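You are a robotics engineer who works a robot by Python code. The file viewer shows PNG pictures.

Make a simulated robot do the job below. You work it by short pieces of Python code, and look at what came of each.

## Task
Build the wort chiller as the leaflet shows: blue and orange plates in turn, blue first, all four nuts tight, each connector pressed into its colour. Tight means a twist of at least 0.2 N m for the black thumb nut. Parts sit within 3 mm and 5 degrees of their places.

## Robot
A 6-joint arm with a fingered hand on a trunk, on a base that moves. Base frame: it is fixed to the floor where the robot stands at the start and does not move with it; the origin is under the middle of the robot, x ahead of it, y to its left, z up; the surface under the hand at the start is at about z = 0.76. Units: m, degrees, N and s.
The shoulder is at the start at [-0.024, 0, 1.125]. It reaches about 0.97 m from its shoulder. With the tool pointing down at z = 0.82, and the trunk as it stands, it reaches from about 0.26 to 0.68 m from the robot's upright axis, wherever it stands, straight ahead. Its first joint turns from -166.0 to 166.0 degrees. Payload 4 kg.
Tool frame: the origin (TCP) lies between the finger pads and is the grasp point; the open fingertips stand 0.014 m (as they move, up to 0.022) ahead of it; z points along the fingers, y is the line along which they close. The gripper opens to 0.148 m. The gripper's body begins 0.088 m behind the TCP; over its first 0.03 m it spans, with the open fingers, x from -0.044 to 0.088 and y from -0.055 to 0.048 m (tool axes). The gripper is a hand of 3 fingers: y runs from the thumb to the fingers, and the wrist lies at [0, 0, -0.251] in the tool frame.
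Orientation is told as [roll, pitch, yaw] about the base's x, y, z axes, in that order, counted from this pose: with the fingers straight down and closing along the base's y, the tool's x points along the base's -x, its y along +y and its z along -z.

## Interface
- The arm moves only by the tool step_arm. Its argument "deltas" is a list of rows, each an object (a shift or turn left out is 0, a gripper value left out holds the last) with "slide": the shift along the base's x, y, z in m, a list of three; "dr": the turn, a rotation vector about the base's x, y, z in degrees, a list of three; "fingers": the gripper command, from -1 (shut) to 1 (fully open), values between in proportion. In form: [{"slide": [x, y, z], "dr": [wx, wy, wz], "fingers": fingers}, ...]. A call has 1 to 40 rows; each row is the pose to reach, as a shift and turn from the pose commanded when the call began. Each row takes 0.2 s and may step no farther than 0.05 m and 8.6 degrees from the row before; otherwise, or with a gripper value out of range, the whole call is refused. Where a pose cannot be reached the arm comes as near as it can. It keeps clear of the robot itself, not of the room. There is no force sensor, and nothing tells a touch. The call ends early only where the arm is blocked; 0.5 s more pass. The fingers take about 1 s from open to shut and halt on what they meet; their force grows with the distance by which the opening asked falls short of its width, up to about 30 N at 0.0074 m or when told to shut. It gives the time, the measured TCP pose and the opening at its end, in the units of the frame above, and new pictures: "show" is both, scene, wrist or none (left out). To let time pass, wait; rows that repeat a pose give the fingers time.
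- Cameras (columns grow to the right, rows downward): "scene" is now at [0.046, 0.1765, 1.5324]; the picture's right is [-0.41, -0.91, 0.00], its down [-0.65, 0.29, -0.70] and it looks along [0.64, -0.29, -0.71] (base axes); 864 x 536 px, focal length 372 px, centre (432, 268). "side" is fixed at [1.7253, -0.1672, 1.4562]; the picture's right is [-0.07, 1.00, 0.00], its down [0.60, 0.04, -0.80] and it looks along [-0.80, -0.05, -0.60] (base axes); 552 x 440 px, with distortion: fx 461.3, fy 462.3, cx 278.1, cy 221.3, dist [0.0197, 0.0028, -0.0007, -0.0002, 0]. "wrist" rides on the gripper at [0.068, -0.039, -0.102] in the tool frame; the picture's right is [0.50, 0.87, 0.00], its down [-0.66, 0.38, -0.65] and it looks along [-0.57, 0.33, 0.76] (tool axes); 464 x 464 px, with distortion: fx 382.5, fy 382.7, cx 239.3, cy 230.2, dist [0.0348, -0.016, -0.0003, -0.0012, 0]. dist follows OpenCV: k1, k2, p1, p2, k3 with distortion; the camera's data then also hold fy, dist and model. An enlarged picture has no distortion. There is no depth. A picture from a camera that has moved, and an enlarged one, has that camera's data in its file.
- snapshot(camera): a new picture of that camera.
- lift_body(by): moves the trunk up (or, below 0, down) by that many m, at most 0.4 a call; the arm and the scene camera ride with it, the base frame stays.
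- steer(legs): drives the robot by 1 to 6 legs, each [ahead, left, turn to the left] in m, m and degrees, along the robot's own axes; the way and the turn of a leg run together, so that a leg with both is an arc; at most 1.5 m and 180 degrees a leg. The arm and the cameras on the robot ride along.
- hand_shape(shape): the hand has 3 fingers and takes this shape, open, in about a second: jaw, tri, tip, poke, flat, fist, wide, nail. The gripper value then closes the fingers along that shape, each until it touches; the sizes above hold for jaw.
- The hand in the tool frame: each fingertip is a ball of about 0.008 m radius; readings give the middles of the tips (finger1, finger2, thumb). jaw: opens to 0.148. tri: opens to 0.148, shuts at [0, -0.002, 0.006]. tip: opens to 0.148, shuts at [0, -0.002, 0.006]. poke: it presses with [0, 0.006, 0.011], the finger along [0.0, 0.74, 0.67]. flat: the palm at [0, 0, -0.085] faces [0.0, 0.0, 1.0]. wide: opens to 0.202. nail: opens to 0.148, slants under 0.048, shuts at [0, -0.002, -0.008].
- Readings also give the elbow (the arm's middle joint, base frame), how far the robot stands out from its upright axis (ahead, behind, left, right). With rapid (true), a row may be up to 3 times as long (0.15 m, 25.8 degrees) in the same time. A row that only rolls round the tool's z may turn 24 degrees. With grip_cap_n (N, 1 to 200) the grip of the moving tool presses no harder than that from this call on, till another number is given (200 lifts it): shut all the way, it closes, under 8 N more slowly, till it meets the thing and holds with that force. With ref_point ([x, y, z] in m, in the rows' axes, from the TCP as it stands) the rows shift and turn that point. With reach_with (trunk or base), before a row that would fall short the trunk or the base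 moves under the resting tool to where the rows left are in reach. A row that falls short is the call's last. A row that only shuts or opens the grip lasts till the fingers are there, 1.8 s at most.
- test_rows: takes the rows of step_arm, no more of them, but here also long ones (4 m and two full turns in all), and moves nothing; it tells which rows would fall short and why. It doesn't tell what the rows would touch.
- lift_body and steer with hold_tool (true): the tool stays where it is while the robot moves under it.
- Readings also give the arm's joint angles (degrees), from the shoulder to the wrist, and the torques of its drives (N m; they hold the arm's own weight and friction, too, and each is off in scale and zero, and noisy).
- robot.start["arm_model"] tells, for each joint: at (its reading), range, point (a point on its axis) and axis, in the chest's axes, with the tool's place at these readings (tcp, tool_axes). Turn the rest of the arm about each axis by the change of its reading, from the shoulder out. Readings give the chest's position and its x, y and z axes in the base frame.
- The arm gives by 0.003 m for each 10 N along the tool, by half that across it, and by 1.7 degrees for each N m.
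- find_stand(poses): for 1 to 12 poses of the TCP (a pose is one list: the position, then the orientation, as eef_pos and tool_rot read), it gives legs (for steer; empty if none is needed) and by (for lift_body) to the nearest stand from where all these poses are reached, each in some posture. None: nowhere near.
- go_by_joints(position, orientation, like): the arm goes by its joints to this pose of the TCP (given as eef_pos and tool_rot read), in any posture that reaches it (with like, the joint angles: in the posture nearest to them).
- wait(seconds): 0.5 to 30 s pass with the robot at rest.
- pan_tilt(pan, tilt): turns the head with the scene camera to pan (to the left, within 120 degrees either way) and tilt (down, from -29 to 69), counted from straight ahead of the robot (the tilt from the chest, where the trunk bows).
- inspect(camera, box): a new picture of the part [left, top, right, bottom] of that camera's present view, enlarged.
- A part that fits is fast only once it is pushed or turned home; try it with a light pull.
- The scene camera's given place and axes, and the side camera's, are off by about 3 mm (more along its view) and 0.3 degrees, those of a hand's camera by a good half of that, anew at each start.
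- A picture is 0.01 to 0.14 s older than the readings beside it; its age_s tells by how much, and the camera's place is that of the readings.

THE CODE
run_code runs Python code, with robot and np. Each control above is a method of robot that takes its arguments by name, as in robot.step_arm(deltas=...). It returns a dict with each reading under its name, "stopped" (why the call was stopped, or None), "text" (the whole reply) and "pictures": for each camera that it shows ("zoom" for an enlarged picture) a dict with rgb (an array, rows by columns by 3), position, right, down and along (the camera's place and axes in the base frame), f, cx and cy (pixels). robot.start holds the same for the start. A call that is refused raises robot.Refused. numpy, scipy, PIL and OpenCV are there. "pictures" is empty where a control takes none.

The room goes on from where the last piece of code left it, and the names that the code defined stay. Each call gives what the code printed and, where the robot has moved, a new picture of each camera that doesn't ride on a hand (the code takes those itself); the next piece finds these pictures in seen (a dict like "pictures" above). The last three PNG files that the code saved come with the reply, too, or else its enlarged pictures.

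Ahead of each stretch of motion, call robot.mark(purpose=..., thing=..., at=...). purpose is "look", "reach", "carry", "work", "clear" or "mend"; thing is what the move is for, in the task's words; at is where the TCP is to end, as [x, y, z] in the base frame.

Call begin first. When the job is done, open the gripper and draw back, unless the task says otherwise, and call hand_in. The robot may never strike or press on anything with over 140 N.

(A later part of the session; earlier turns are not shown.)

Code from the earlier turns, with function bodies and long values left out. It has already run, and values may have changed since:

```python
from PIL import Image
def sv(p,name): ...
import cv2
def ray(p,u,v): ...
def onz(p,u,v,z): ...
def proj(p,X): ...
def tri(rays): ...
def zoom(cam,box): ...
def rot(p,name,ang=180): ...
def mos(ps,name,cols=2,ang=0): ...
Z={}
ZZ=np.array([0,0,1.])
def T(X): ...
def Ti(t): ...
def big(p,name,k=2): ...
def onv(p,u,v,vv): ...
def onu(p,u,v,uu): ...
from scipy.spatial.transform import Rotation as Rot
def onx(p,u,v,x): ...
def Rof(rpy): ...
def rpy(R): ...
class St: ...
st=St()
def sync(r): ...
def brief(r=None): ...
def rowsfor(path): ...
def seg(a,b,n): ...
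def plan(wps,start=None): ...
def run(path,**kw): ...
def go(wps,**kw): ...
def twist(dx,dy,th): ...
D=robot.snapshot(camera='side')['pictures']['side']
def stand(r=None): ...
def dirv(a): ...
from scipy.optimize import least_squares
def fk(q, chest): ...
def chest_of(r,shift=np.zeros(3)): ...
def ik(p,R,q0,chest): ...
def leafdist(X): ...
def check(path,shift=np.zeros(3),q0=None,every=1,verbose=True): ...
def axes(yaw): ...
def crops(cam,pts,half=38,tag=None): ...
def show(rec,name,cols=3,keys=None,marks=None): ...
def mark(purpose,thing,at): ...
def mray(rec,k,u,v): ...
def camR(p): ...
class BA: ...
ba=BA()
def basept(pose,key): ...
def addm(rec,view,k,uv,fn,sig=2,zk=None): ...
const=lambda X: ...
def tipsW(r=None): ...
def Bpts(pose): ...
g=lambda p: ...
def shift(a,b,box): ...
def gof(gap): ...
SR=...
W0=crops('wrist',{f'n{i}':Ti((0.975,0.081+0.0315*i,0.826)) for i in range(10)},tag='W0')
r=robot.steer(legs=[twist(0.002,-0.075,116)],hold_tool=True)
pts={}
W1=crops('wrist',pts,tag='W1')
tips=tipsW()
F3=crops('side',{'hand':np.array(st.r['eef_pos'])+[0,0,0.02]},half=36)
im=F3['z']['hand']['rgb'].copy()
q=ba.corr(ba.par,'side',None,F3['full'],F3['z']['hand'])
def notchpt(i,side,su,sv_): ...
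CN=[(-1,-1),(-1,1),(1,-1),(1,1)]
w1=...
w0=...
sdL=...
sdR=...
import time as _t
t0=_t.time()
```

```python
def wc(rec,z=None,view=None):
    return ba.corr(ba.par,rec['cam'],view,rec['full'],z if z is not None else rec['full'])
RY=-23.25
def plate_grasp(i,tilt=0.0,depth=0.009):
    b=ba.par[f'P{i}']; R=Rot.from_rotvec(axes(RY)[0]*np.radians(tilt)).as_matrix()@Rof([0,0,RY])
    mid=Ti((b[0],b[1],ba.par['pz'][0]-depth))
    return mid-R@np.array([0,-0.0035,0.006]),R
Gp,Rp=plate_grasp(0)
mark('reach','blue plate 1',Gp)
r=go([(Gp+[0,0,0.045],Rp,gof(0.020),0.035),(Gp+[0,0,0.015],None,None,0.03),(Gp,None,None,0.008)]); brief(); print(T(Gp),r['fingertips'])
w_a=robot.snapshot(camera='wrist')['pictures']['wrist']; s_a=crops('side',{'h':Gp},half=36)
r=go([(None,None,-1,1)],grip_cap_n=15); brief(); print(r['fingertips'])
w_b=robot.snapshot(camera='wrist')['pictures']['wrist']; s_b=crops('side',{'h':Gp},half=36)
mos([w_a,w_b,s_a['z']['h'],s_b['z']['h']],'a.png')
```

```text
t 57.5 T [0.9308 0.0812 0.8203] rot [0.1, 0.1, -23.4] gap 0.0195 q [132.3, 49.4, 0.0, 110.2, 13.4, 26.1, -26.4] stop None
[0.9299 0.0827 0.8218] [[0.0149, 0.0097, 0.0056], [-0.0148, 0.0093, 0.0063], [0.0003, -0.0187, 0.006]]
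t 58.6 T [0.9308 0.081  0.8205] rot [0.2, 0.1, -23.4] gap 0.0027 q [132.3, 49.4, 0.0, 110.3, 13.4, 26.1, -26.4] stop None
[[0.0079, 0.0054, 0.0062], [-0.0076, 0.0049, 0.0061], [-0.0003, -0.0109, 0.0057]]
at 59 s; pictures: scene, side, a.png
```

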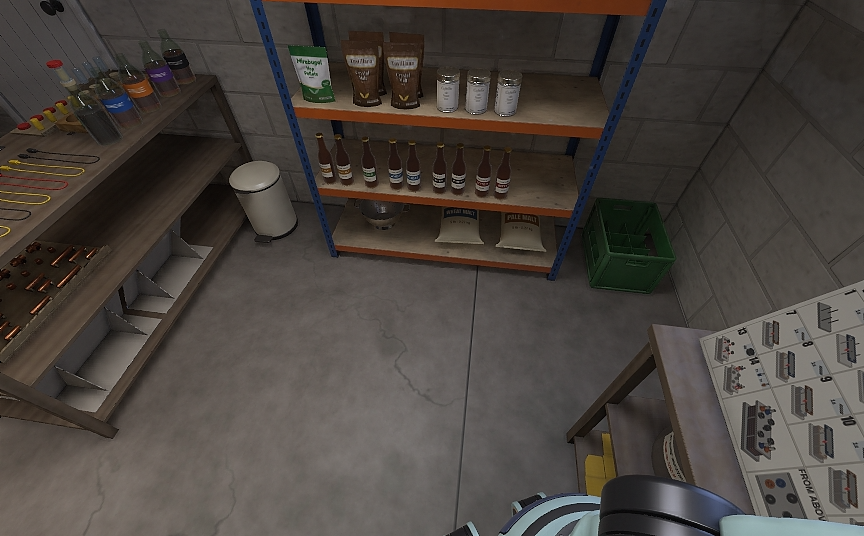

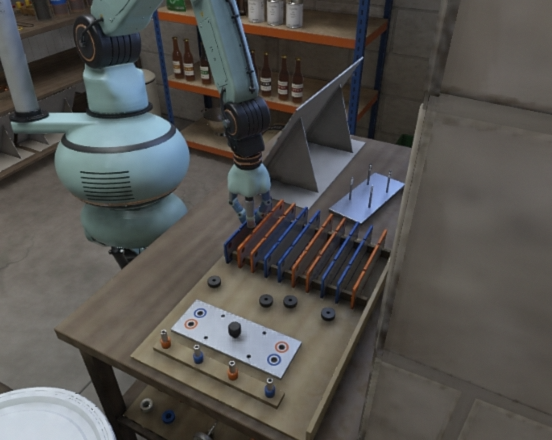

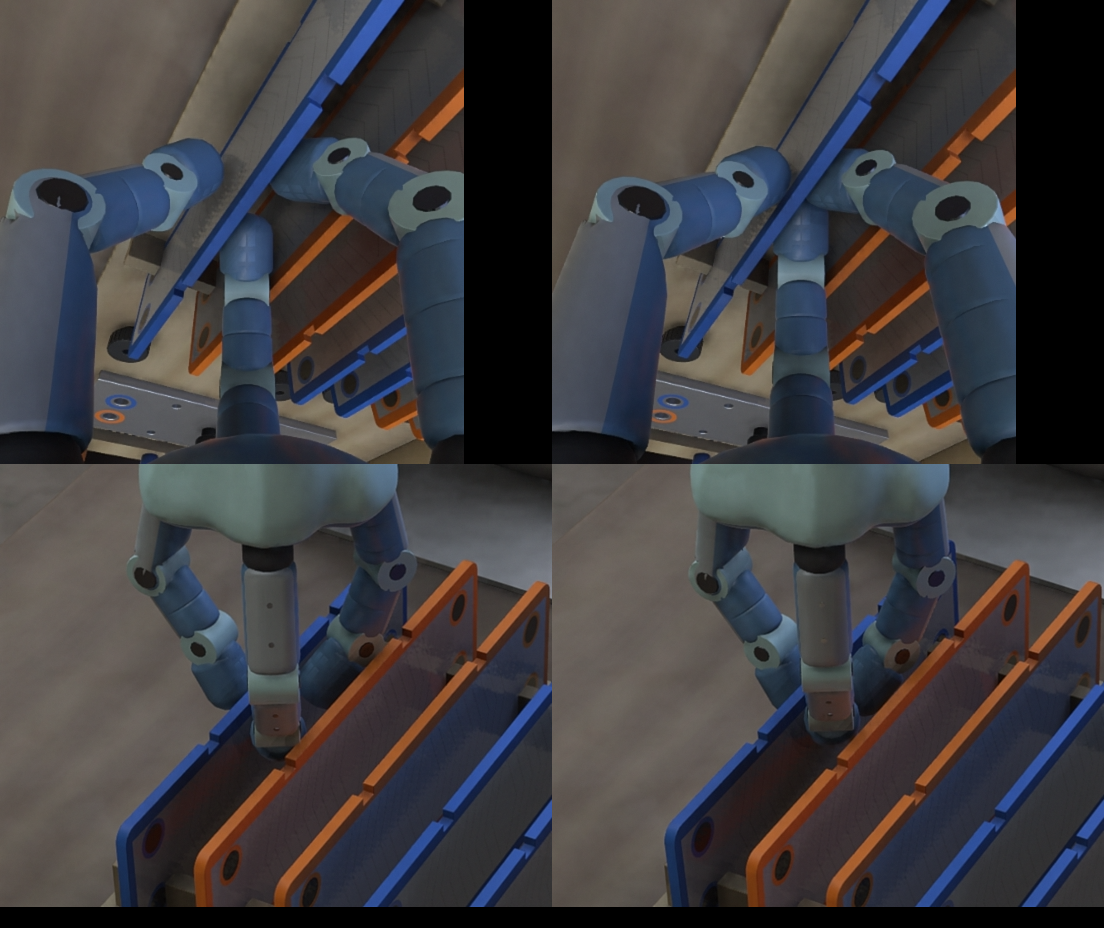

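```python
st.n=1
def trim(r=None,nmax=6):
    # fold the free-air reading into my idea of the commanded pose
    r=r or st.r; st.n=min(st.n+1,nmax); a=1/st.n
    e=np.array(r['eef_pos'])-st.p; er=Rot.from_matrix(Rof(r['tool_rot'])@st.R.T).as_rotvec()
    st.p=st.p+a*e; st.R=Rot.from_rotvec(a*er).as_matrix()@st.R
    return e,np.degrees(er)
st.n=0; print(trim())
b=ba.par['B0']; Byaw=np.degrees(b[2]); BL,BN=axes(Byaw); Bc=np.array([b[0],b[1],ba.par['ztop'][0]])
def BW(l,n,h): return Bc+BL*l+BN*n+ZZ*h
def Bi(X): d=np.array(X)-Bc; return np.array([d@BL,d@BN,d[2]])
def Rtilt(t,yaw=None): 
    yaw=Byaw if yaw is None else yaw
    return Rot.from_rotvec(axes(yaw)[0]*np.radians(t)).as_matrix()@Rof([0,0,yaw])
print(Bi(Bc+Rtilt(12)@[0,0,-0.25]))
mark('carry','blue plate 1',BW(0,0.015,0.055))
p1=st.p.copy()
path=plan([(p1+[0,0,0.03],None,None,0.01),(p1+[0,0,0.08],None,None,0.03),(Ti((0.90,0.22,0.915)),None,None),(Ti((0.78,0.27,0.915)),Rtilt(4,-30),None),(BW(0,0.008,0.135),Rtilt(12),None)])
check(path,every=3)
r=run(path); brief(); print(trim(),r['fingertips'])
w_a=robot.snapshot(camera='wrist')['pictures']['wrist']; big(w_a,'a.png'); big(zoom('side',[320,125,415,225]),'b.png')
```

```text
(array([ 0.0002, -0.0019, -0.0013]), array([ 0.2232,  0.0126, -0.1502]))
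[-0.     -0.052   0.2445]
0 [0.9308 0.081  0.8305] [132.  48. 111.  13.  27. -26.] err 0.0000 forearm 0.121 hand 0.072
3 [0.9308 0.081  0.8755] [133.  42. 111.  11.  32. -24.] err 0.0000 forearm 0.139 hand 0.077
6 [0.9154 0.1505 0.9078] [130.  45.  97.   9.  43. -18.] err 0.0000 forearm 0.145 hand 0.056
9 [0.87   0.2325 0.915 ] [124.  53.  79.   8.  52.  -9.] err 0.0000 forearm 0.147 hand 0.059
12 [0.78  0.27  0.915] [115.  55.  72.   8.  52.   5.] err 0.0000 forearm 0.131 hand 0.088
15 [0.6781 0.2784 0.9105] [105.  54.  73.   4.  46.  21.] err 0.0000 forearm 0.115 hand 0.090
16 [0.6441 0.2812 0.909 ] [102.  55.  71.   2.  45.  28.] err 0.0000 forearm 0.110 hand 0.089
t 62.5 T [0.6439 0.2813 0.9097] rot [12.2, 0.0, -35.7] gap 0.0027 q [102.0, 54.4, 0.0, 71.9, 2.3, 44.6, 27.7] stop None
(array([-0.0002,  0.0002,  0.0007]), array([ 0.1625, -0.1166, -0.0909])) [[0.0065, 0.0048, 0.0046], [-0.0049, 0.0052, 0.0046], [-0.0005, -0.0103, 0.0056]]
at 63 s; pictures: scene, side, a.png, b.png
```

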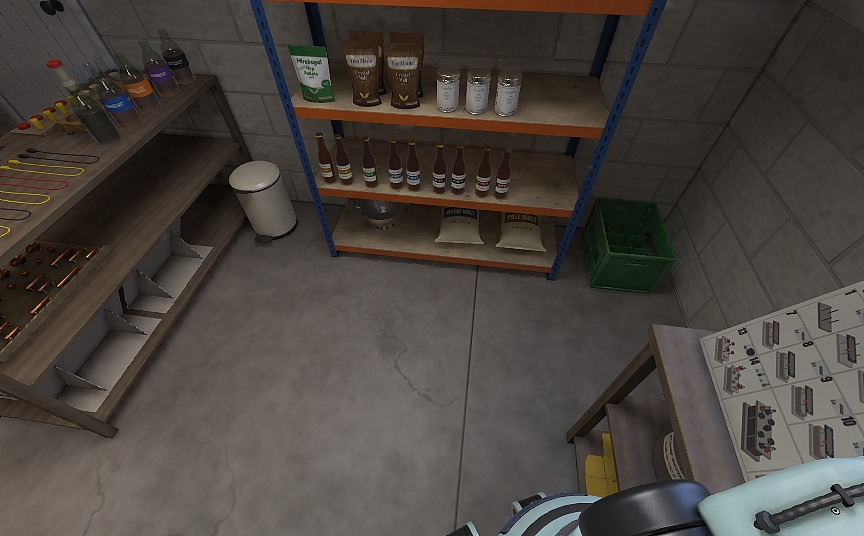

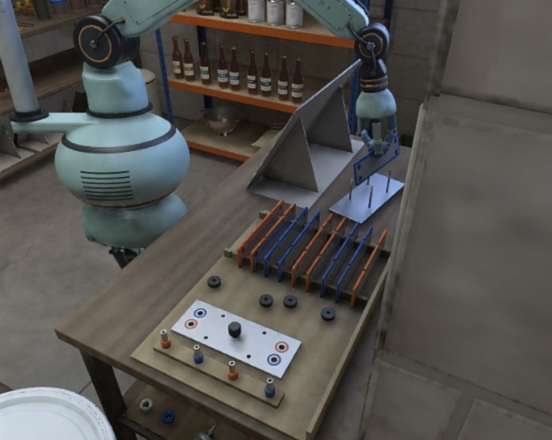

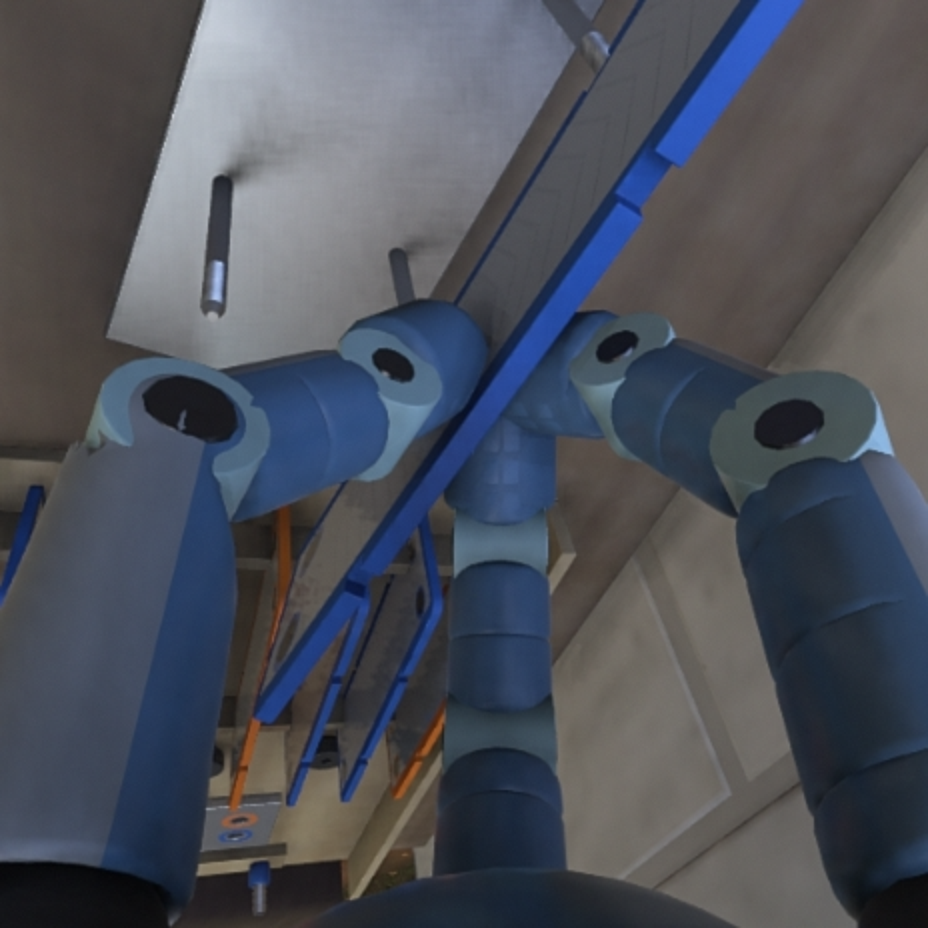

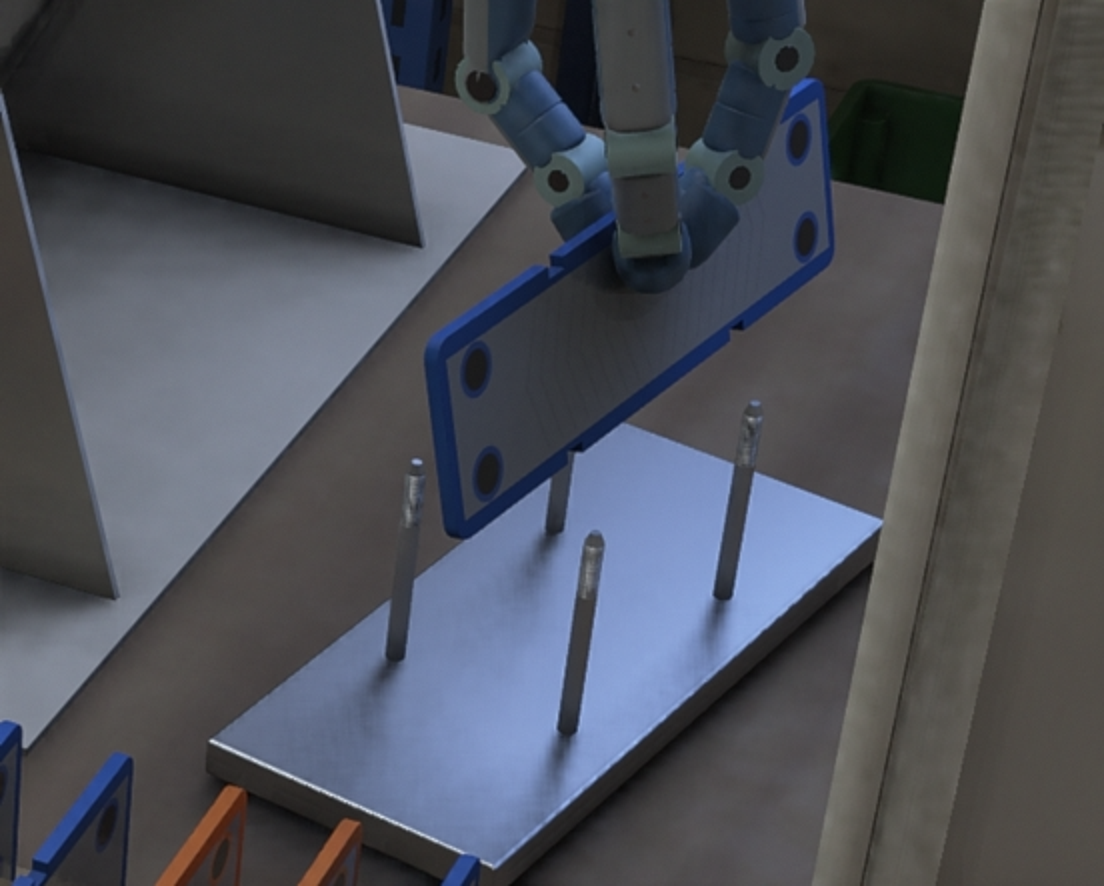

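```python
def toolpose(r=None):
    r=r or st.r; return np.array(r['eef_pos']),Rof(r['tool_rot'])
RPL=np.diag([-1.,1,-1])  # plate axes in the tool frame
def plate_nom(w=0.058):
    p,R=toolpose(); return p+R@np.array([0,-0.003,-0.0045+w/2]),R@RPL
c,Rq=plate_nom()
pp={'tL':(-0.045,0,0.029),'tR':(0.045,0,0.029),'bL':(-0.045,-0.002,-0.029),'bR':(0.045,-0.002,-0.029),'eR':(0.1,0,0.029)}
pts={k:c+Rq@np.array(v) for k,v in pp.items()}; pts.update({k:v for k,v in Bpts('B0').items() if k in ('t_ff','b_ff','b_fw','t_nw','c_far_front')})
H1=crops('wrist',pts,tag='H1'); show(H1,'a.png',cols=4,marks=pts)
H1s=crops('side',{'p':c},half=36); big(H1s['z']['p'],'b.png')
```

```text
at 63 s; pictures: a.png, b.png
```

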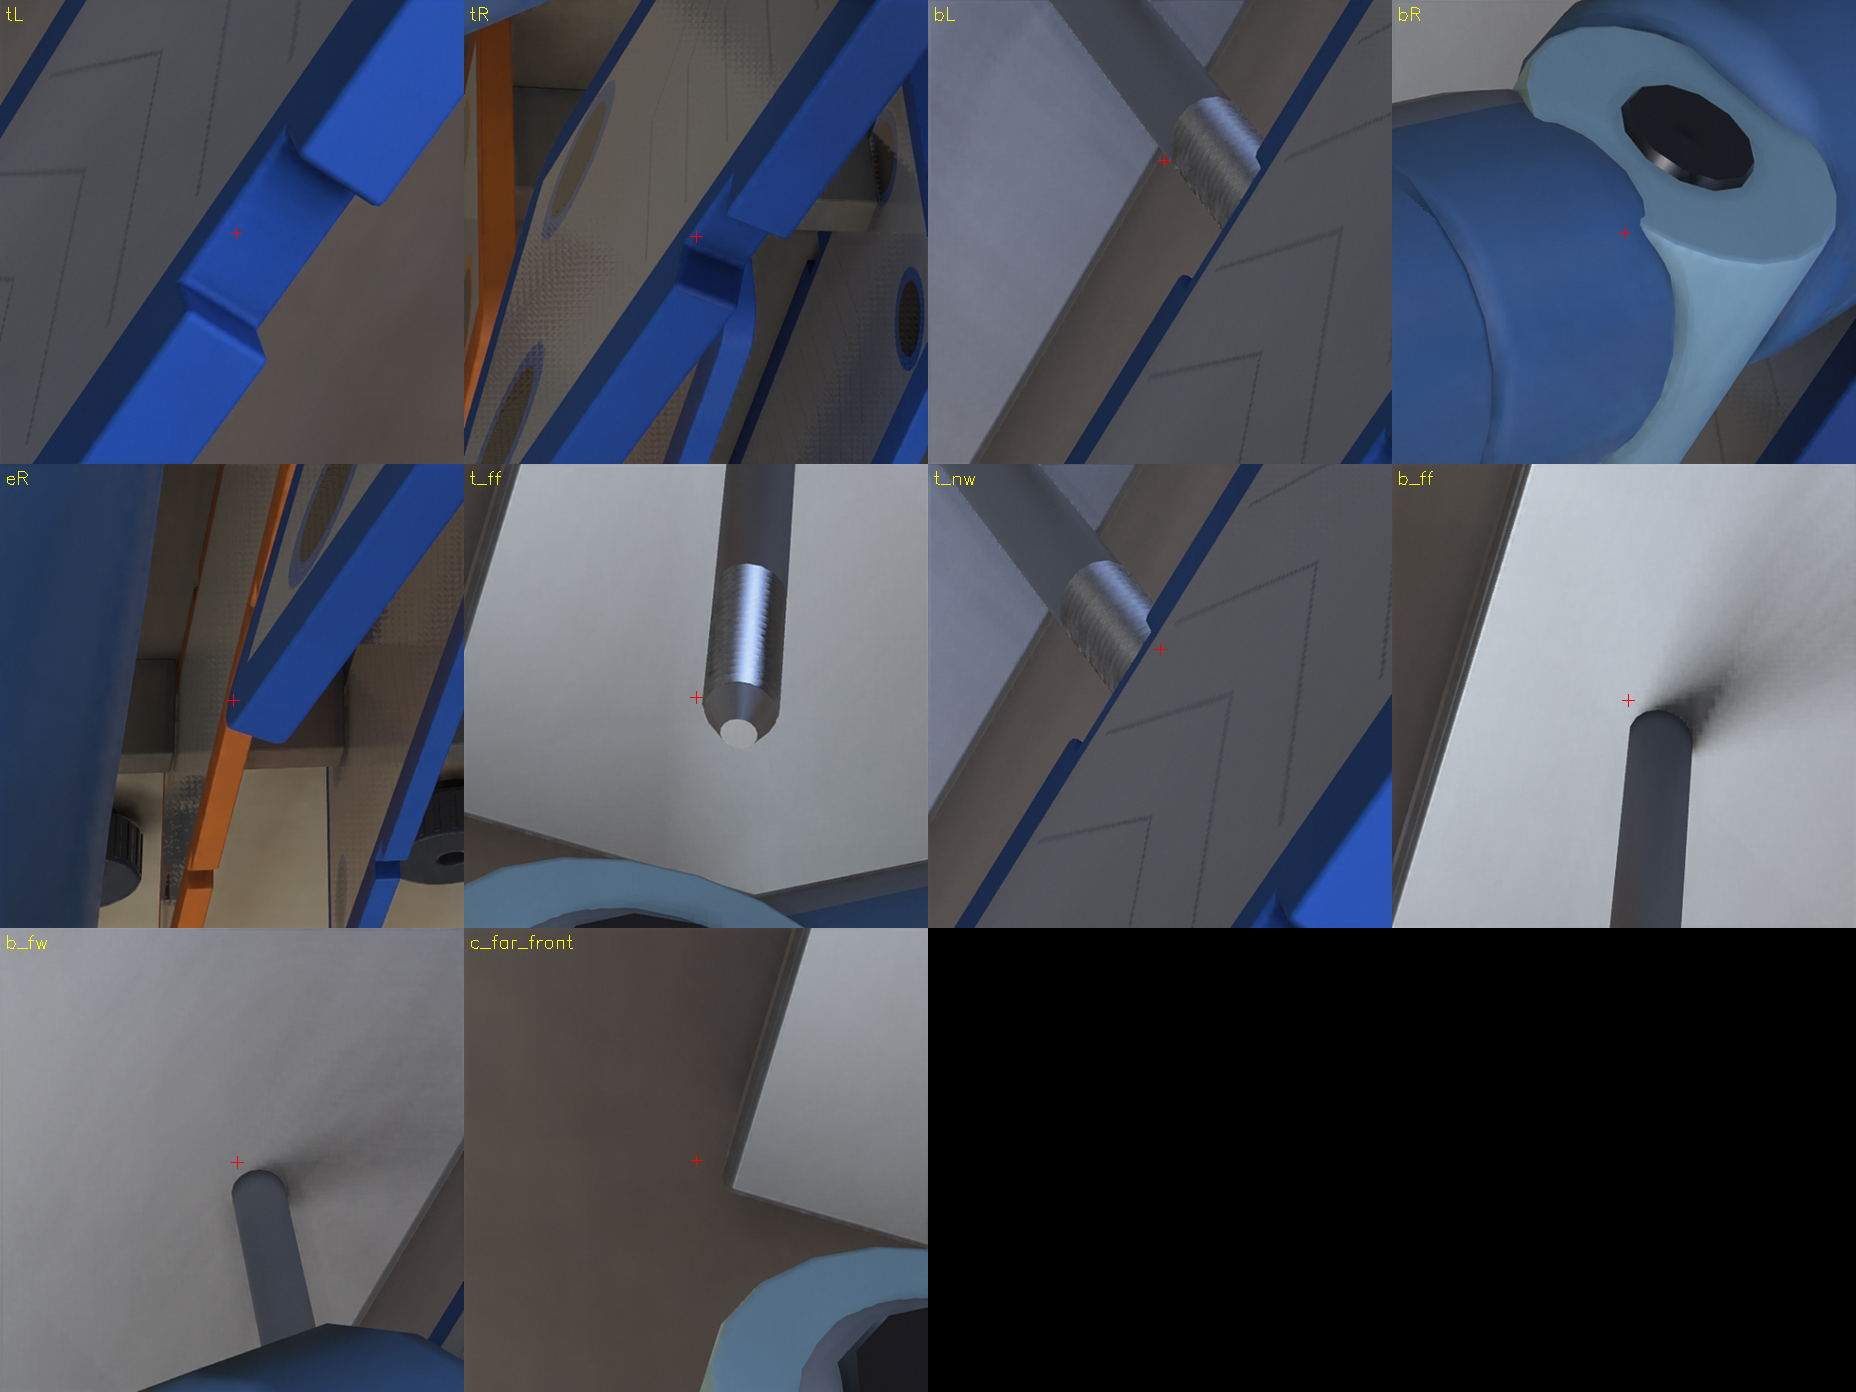

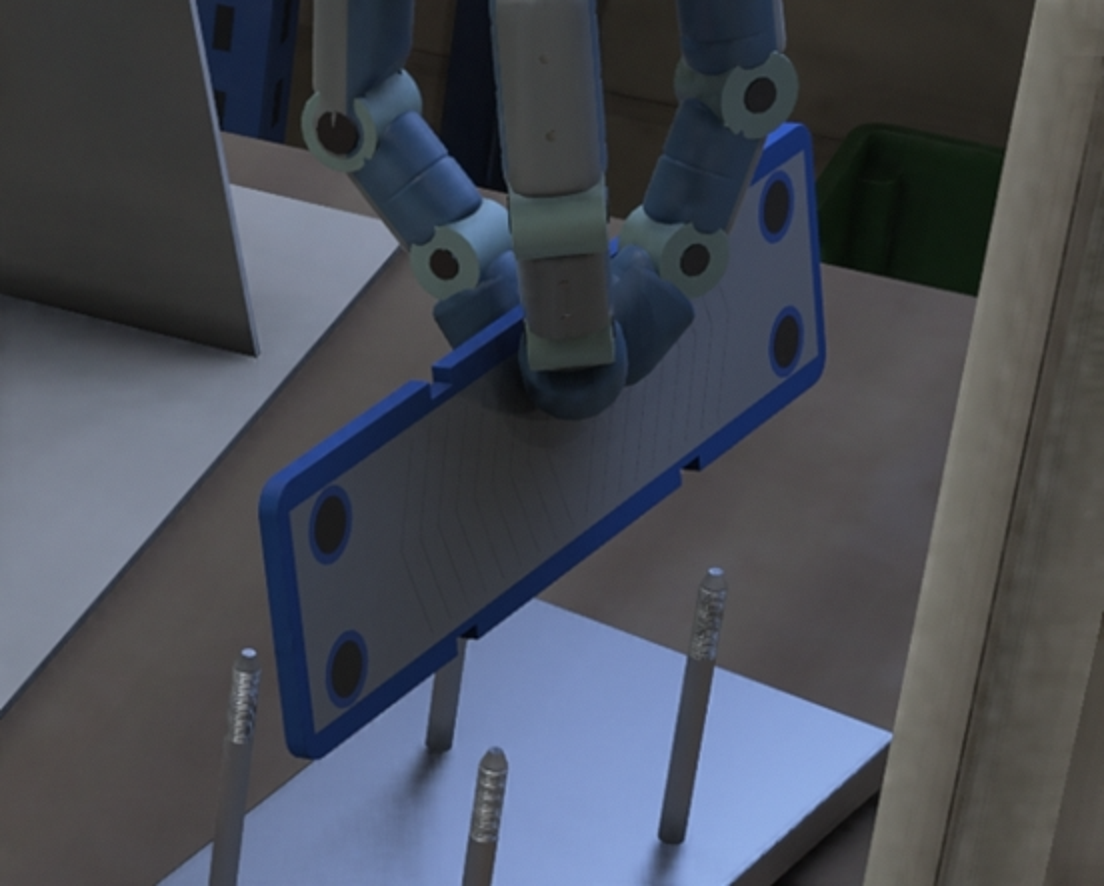

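```python
ba.p('pw',[0.058,0.003,0.088,0.016],[.003,.002,.01,.01]) # width, notch depth, hole x, hole z
def heldpt(name,R_,kind,*a):
    def fn(par):
        h=par[name]; t,wn,pit=par['pd']; w,nd,hx,hz=par['pw']
        if kind=='n': side,su,sy,top,deep=a; x=np.array([side*pit/2+su*wn/2,sy*t/2,top*(w/2-deep*nd)])
        else: sx,sy,sz=a; x=np.array([sx*hx,sy*t/2,sz*hz])
        return h[:3]+R_@Rot.from_rotvec(h[3:]).as_matrix()@x
    return fn
ba.p('H1',np.r_[c,0,0,0],[.01]*3+[.2]*3); RH1=Rq.copy()
hp=lambda *a: heldpt('H1',RH1,*a)
for k,uv,a in [('tL',(299,153),(-1,-1,-1,1,0)),('tL',(381,207),(-1,-1,1,1,0)),('tL',(188,309),(-1,1,-1,1,0)),('tL',(267,359),(-1,1,1,1,0)),('tL',(179,283),(-1,1,-1,1,1)),('tL',(256,328),(-1,1,1,1,1)),('tL',(287,125),(-1,-1,-1,1,1)),
  ('tR',(728,214),(1,-1,-1,1,0)),('tR',(789,239),(1,-1,1,1,0)),('tR',(677,281),(1,1,-1,1,0)),('tR',(737,310),(1,1,1,1,0)),
  ('bL',(1255,151),(-1,-1,-1,-1,0)),('bL',(1262,168),(-1,-1,-1,-1,1)),('bL',(1184,272),(-1,1,-1,-1,0)),('bL',(1193,281),(-1,1,-1,-1,1))]:
    addm(H1,'H1',k,uv,hp('n',*a),3)
for k,uv,s_ in [('t_ff',(738.5,733.5),1.5),('b_ff',(1661,734),4),('b_fw',(260,1191),4),('c_far_front',(733,1187),3)]: addm(H1,'H1',k,uv,basept('B0',k),s_)
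for uv,a in [((330,524),('h',1,1,1)),((346,667),('h',1,1,-1)),((776,206),('h',-1,1,1)),((786,341),('h',-1,1,-1)),((458,654),('n',1,1,1,-1,0)),((480,637),('n',1,-1,1,-1,0)),((682,485),('n',-1,1,1,-1,0)),((699,468),('n',-1,-1,1,-1,0)),
   ((430,386),('n',1,1,1,1,0)),((449,370),('n',1,-1,1,1,0)),((413,380),('n',1,1,-1,1,0)),((433,365),('n',1,-1,-1,1,0))]:
    addm(H1s,None,'p',np.array(uv)/2,hp(*a),1.0)
for k,uv in dict(t_ff=(248,653),t_fw=(494,751),t_nw=(715,571)).items(): addm(H1s,None,k,np.array(uv)/2,basept('B0',k),1.0,zk='p')
ba.solve(); ba.rep('pd','pw','pz','dims','ztop','B0','c_side','c_wrist','v_H1','H1')
b=ba.par['B0']; Byaw=np.degrees(b[2]); BL,BN=axes(Byaw); Bc=np.array([b[0],b[1],ba.par['ztop'][0]]); RB=np.array([BL,BN,ZZ]).T
h=ba.par['H1']; Rh=RH1@Rot.from_rotvec(h[3:]).as_matrix()
print('plate in base',Bi(h[:3]),Rot.from_matrix(RB.T@Rh).as_euler('xyz',degrees=True),'tcp',Bi(st.p),Bi(st.r['eef_pos']))
print('in tool',st.R.T@(h[:3]-st.p),np.degrees(Rot.from_matrix(RPL@st.R.T@Rh).as_rotvec()))
```

```text
cost 134.75313393074413 n 458
pd [0.0042 0.0077 0.0904] +- [0.0001 0.0001 0.0002]
pw [0.0575 0.0035 0.0881 0.015 ] +- [0.0003 0.0002 0.0004 0.0002]
pz [0.8249] +- [0.0007]
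dims [0.0903 0.0581 0.0669 0.2283 0.0941 0.0111] +- [0.0002 0.0001 0.0002 0.0006 0.0003 0.0005]
ztop [0.7742] +- [0.0007]
B0 [ 0.6983  0.0005 -0.6215] +- [0.0007 0.0005 0.0017]
c_side [ 0.0012  0.0002 -0.0011 -0.0012 -0.0015 -0.0005] +- [0.0017 0.0017 0.0019 0.0015 0.0015 0.0012]
c_wrist [-0.0019 -0.0005 -0.0033  0.0002 -0.0008  0.0002] +- [0.0005 0.0007 0.0007 0.0014 0.0014 0.0014]
v_H1 [ 0.     -0.001  -0.0004  0.0012 -0.0006  0.0006] +- [0.0003 0.0003 0.0003 0.001  0.001  0.0011]
H1 [ 0.7024  0.0099  0.8872  0.0372 -0.0118  0.0012] +- [0.0007 0.0005 0.0006 0.0025 0.0017 0.0021]
plate in base [-0.0022  0.01    0.113 ] [14.3314 -0.6726 -0.1801] tcp [-0.0004  0.0081  0.1352] [-0.0005  0.0081  0.1355]
in tool [ 0.0018 -0.0027  0.022 ] [ 2.2306 -0.6853  0.0239]
at 63 s; pictures: none, as the robot has not moved
```

```python
PT,PWID,ND=0.0042,0.0575,0.0035
def plate_goal(h0,phi,np_=0.0222,dl=0.0):
    Rg_=RB@Rot.from_euler('x',phi,degrees=True).as_matrix()
    return BW(dl,np_,h0)+Rg_@np.array([0,PT/2,PWID/2]),Rg_
def tool_for(cur,goal):
    (c0,R0_),(c1,R1_)=cur,goal; dR=R1_@R0_.T
    return c1+dR@(st.p-c0),dR@st.R
pg,Rg=tool_for((h[:3],Rh),plate_goal(0.0003,14.3))
print(Bi(pg),rpy(Rg))
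path=plan([(pg-BN*0.004+ZZ*0.06,Rg,None,0.03),(pg-BN*0.004+ZZ*0.008,None,None,0.03),(pg+ZZ*0.002,None,None,1),(pg,None,None,1)])
check(path,every=2)
r=run(path); brief(); print(Bi(r['eef_pos']),r['fingertips'])
def look(name='a.png',c=None):
    w=robot.snapshot(camera='wrist')['pictures']['wrist']; s=zoom('side',[322,153,414,226])
    M=Image.new('RGB',(1104+886,886)); M.paste(Image.fromarray(s['rgb']).resize((1104,886),Image.BICUBIC),(0,0)); M.paste(Image.fromarray(w['rgb']).resize((886,886),Image.BICUBIC),(1104,0)); M.save(name)
    return w,s
w,s=look()
```

```text
[0.0021 0.0152 0.0508] [ 12.0702   0.6726 -35.4748]
0 [0.647  0.2838 0.8849] [102.  57.  72.   3.  42.  26.] err 0.0000 forearm 0.092 hand 0.086
2 [0.647  0.2838 0.8329] [102.  62.  71.   4.  38.  27.] err 0.0000 forearm 0.056 hand 0.067
4 [0.6479 0.2877 0.8249] [102.  63.  70.   4.  38.  27.] err 0.0000 forearm 0.052 hand 0.068
t 63.9 T [0.6461 0.2884 0.8258] rot [11.9, 0.6, -35.1] gap 0.003 q [101.7, 63.2, 0.0, 69.4, 3.6, 38.2, 26.4] stop None
[0.0001 0.0155 0.0516] [[0.0047, 0.0053, 0.005], [-0.0049, 0.0052, 0.0046], [-0.0005, -0.0103, 0.0056]]
at 64 s; pictures: scene, side, a.png
```

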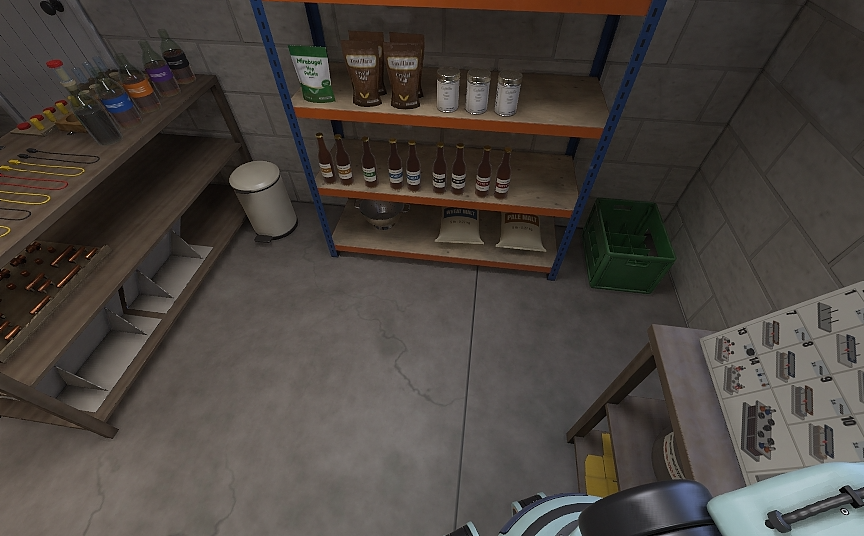

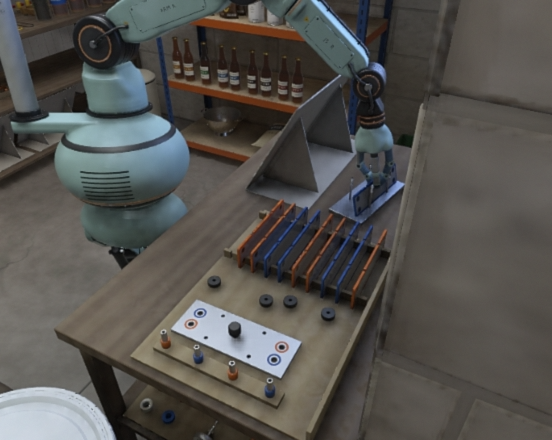

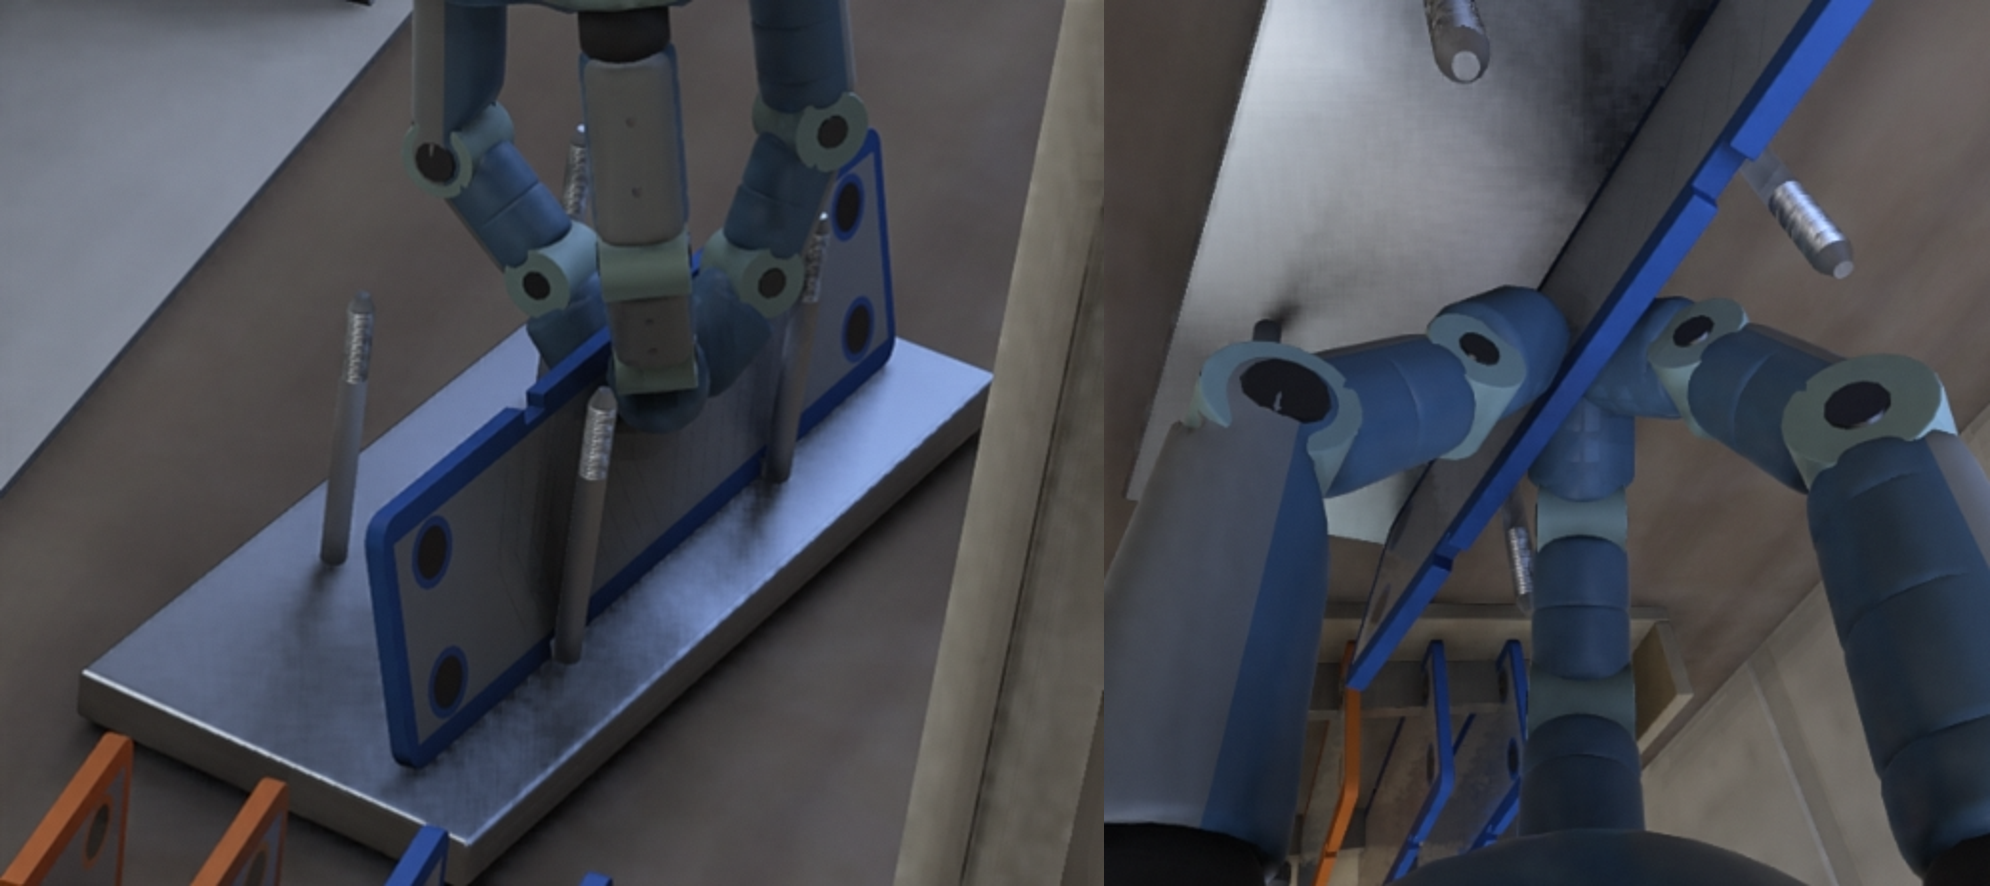

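```python
def match(z,segs,rad=45,sig=1.3,cap=None,pol=None):
    # segs: list of 3D polylines; finds the 2D shift that lays them on image edges
    I=cv2.GaussianBlur(z['rgb'].astype(np.float32),(0,0),sig); I=np.sqrt(I+4)*16
    pad=rad+2; gx=cv2.Sobel(I,cv2.CV_32F,1,0)/8; gy=cv2.Sobel(I,cv2.CV_32F,0,1)/8
    H,Wd=I.shape[:2]; B=pad+200
    gx=np.pad(gx,((B,B),(B,B),(0,0))); gy=np.pad(gy,((B,B),(B,B),(0,0)))
    Sc=np.zeros((2*rad+1,2*rad+1)); n=0; off=np.zeros(2); uvs=[]
    for sgm in segs:
        uv=proj(z,sgm); uvs.append(uv)
        for a,b in zip(uv[:-1],uv[1:]):
            Ln=np.linalg.norm(b-a)
            if Ln<1e-6: continue
            nn=np.array([b[1]-a[1],a[0]-b[0]])/Ln; m=max(1,int(Ln/3))
            for k in range(m):
                p=a+(b-a)*(k+.5)/m; x,y=int(round(p[0])),int(round(p[1]))
                if not(-150<x<Wd+150 and -150<y<H+150): continue
                G_=gx[B+y-rad:B+y+rad+1,B+x-rad:B+x+rad+1]*nn[0]+gy[B+y-rad:B+y+rad+1,B+x-rad:B+x+rad+1]*nn[1]
                v=np.sqrt((G_**2).sum(2)) if pol is None else np.maximum(G_.sum(2)*pol/1.7,0)
                Sc+=np.sqrt(v)*Ln/m; n+=Ln/m
    Sc/=max(n,1); y,x=np.unravel_index(np.argmax(Sc),Sc.shape); d=np.array([x-rad,y-rad],float)
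    if 0<x<2*rad and 0<y<2*rad:
        d[0]+=0.5*(Sc[y,x-1]-Sc[y,x+1])/(Sc[y,x-1]-2*Sc[y,x]+Sc[y,x+1]); d[1]+=0.5*(Sc[y-1,x]-Sc[y+1,x])/(Sc[y-1,x]-2*Sc[y,x]+Sc[y+1,x])
    return d,Sc[y,x]/np.median(Sc),uvs
def circ(c,a,b,r,n=24,lo=0,hi=360): return np.array([c+r*(a*np.cos(t)+b*np.sin(t)) for t in np.radians(np.linspace(lo,hi,n+1))])
def drawm(z,uvs,d,txt):
    im=z['rgb'].copy()
    for uv in uvs: cv2.polylines(im,[np.int32(np.round((uv+d)*8))],False,(0,255,0),1,cv2.LINE_AA,3)
    cv2.putText(im,txt,(5,18),0,0.55,(255,255,0),1); return im
WN,PIT=0.0077,0.0904
def notch_segs(c,R,side):
    f=lambda x,y,z:c+R@np.array([side*PIT/2+x,y*PT/2,PWID/2-z]); a=WN/2; e=0.005
    return [[f(-a-e,-1,0),f(-a,-1,0),f(-a,1,0),f(-a-e,1,0)],[f(a+e,-1,0),f(a,-1,0),f(a,1,0),f(a+e,1,0)],[f(a,-1,ND),f(a,1,ND)]],f(0,0,0)
def stud_segs(k,z):
    t=basept('B0',k)(ba.par); d=t-z['position']; s=np.cross(d,ZZ); s/=np.linalg.norm(s)
    return [circ(t,BL,BN,0.0015),[t-ZZ*0.0045+s*0.003,t-ZZ*0.012+s*0.003],[t-ZZ*0.0045-s*0.003,t-ZZ*0.012-s*0.003],[t+s*0.0015,t-ZZ*0.0045+s*0.003],[t-s*0.0015,t-ZZ*0.0045-s*0.003]],t
def zoomat(cam,full,X,half=38):
    q=ba.corr(ba.par,cam,None,full,full); H,Wd=full['rgb'].shape[:2]
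    if (X-q['position'])@q['along']<0.02: return None
    u,v=proj(q,X)[0]
    if not(8<u<Wd-8 and 8<v<H-8): return None
    hx=half*Wd/H; u=np.clip(u,hx,Wd-hx); v=np.clip(v,half,H-half)
    return ba.corr(ba.par,cam,None,full,zoom(cam,[u-hx,v-half,u+hx,v+half]))
def pin(z,X,dp=np.zeros(3)):
    Y=camR(z).T@(X-z['position']-dp); return np.array([Y[0]/Y[2]*z['f']+z['cx'],Y[1]/Y[2]*z['f']+z['cy']])
def measure_plate(c,R,studs=('t_nw','t_nf'),name='m.png',holes=((1,1),(1,-1),(-1,1),(-1,-1))):
    Wf=robot.snapshot(camera='wrist')['pictures']['wrist']; Df=robot.snapshot(camera='side')['pictures']['side']
    obs=[]; ims=[]
    for side in (-1,1):
        sg,X=notch_segs(c,R,side); z=zoomat('wrist',Wf,X)
        if z is None: continue
        d,sc,uvs=match(z,sg,rad=80 if side<0 else 60); obs.append(('w',z,R.T@(X-c),pin(z,X)+d,2.0,f'n{side}')); ims.append(drawm(z,uvs,d,f'n{side} {sc:.1f}'))
    for k in studs:
        z=zoomat('wrist',Wf,basept('B0',k)(ba.par))
        if z is None: continue
        sg,X=stud_segs(k,z); d,sc,uvs=match(z,sg,rad=60); obs.append(('b',z,X,pin(z,X)+d,2.0,k)); ims.append(drawm(z,uvs,d,f'{k} {sc:.1f}'))
    z=zoomat('side',Df,c,half=36); im=z['rgb']; zz_=dict(z)
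    for sx,sz in holes:
        xl=np.array([sx*0.0881,PT/2,sz*0.015]); X=c+R@xl
        d,sc,uvs=match(z,[circ(X,R[:,0],R[:,2],0.0058)],rad=12,sig=0.8)
        obs.append(('s',z,xl,pin(z,X)+d,0.7,f'h{sx}{sz}')); zz_['rgb']=drawm(zz_,uvs,d,'')
    ims.append(cv2.resize(zz_['rgb'],(578,464))[:,57:521])
    def f(x):
        cc=c+x[:3]*1e-3; RR=R@Rot.from_rotvec(x[3:6]*1e-2).as_matrix(); dp=x[6:9]*1e-3; out=[]
        for kind,z,X,uv,s_,_ in obs:
            out.append((pin(z,X if kind=='b' else cc+RR@X,dp if kind!='s' else np.zeros(3))-uv)/s_)
        return np.concatenate(out+[x[:3]/4,x[3:6]/6,x[6:9]/0.8])
    o=least_squares(f,np.zeros(9),loss='soft_l1',f_scale=2); x=o.x
    cc=c+x[:3]*1e-3; RR=R@Rot.from_rotvec(x[3:6]*1e-2).as_matrix()
    mos(ims,name,cols=len(ims) if len(ims)<=5 else 3)
    foot=Bi(cc+RR@np.array([0,-PT/2,-PWID/2]))
    print('foot mm',foot*1e3,'centre l',round(Bi(cc)[0]*1e3,2),'angles',Rot.from_matrix(RB.T@RR).as_euler('xyz',degrees=True),'view',RB.T@x[6:9],'res',{ob[5]:round(float(np.linalg.norm(o.fun[2*i:2*i+2])),1) for i,ob in enumerate(obs)})
    return cc,RR
cg,Rgp=plate_goal(0.0003,14.3)
cc,RR=measure_plate(cg,Rgp)
```

```text
foot mm [-0.4521 23.1644  0.4943] centre l -0.42 angles [14.5143  0.0191  0.2291] view [ 0.0122 -0.1087  0.0883] res {'n-1': 0.5, 'n1': 1.1, 't_nw': 1.1, 't_nf': 0.9, 'h11': 0.7, 'h1-1': 0.9, 'h-11': 0.4, 'h-1-1': 0.4}
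at 64 s; pictures: none, as the robot has not moved
```

```python
def thumbpose(n,h,rr,R,l=0.0): return BW(l,n,h)-R@np.array([0,-rr,0.006])
def gr(rr): return gof(2*rr-0.016)
Rk=st.R.copy(); l0=Bi(st.p)[0]; h0=0.0
mark('work','blue plate 1',thumbpose(-0.041,h0+0.029,0.025,Rk,l0))
r=go([(None,None,gr(0.019),1)]); brief(); w1_,s1_=look('a.png')
path=plan([(thumbpose(n,h0+hh,rr,Rk,l0),None,gr(rr),1) for n,hh,rr in [(-0.0105,0.039,0.019),(-0.0188,0.034,0.021),(-0.028,0.028,0.023),(-0.035,0.026,0.025),(-0.041,0.029,0.025)]])
check(path); r=run(path); brief(); print(r['fingertips']); look('b.png');
```

```text
t 64.9 T [0.6474 0.2895 0.8261] rot [11.9, 0.6, -35.1] gap 0.023 q [101.7, 63.3, 0.0, 69.4, 3.6, 38.1, 26.4] stop None
0 [0.6462 0.2795 0.823 ] [101.  62.  72.   4.  36.  27.] err 0.0000 forearm 0.047 hand 0.060
1 [0.6448 0.2733 0.8184] [101.  62.  74.   4.  35.  27.] err 0.0000 forearm 0.041 hand 0.052
2 [0.6432 0.2662 0.8128] [101.  62.  75.   4.  34.  28.] err 0.0000 forearm 0.033 hand 0.044
3 [0.6421 0.2613 0.8113] [100.  61.  77.   4.  33.  28.] err 0.0000 forearm 0.029 hand 0.039
4 [0.6408 0.2555 0.8143] [100.  60.  78.   4.  32.  28.] err 0.0000 forearm 0.026 hand 0.034
t 66.4 T [0.6405 0.2581 0.815 ] rot [12.0, 0.6, -35.1] gap 0.0337 q [100.2, 60.3, 0.0, 77.9, 3.6, 32.4, 27.6] stop None
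[[0.021, 0.0131, 0.0064], [-0.0213, 0.0124, 0.0057], [-0.0002, -0.0249, 0.006]]
at 66 s; pictures: scene, side, a.png, b.png
```

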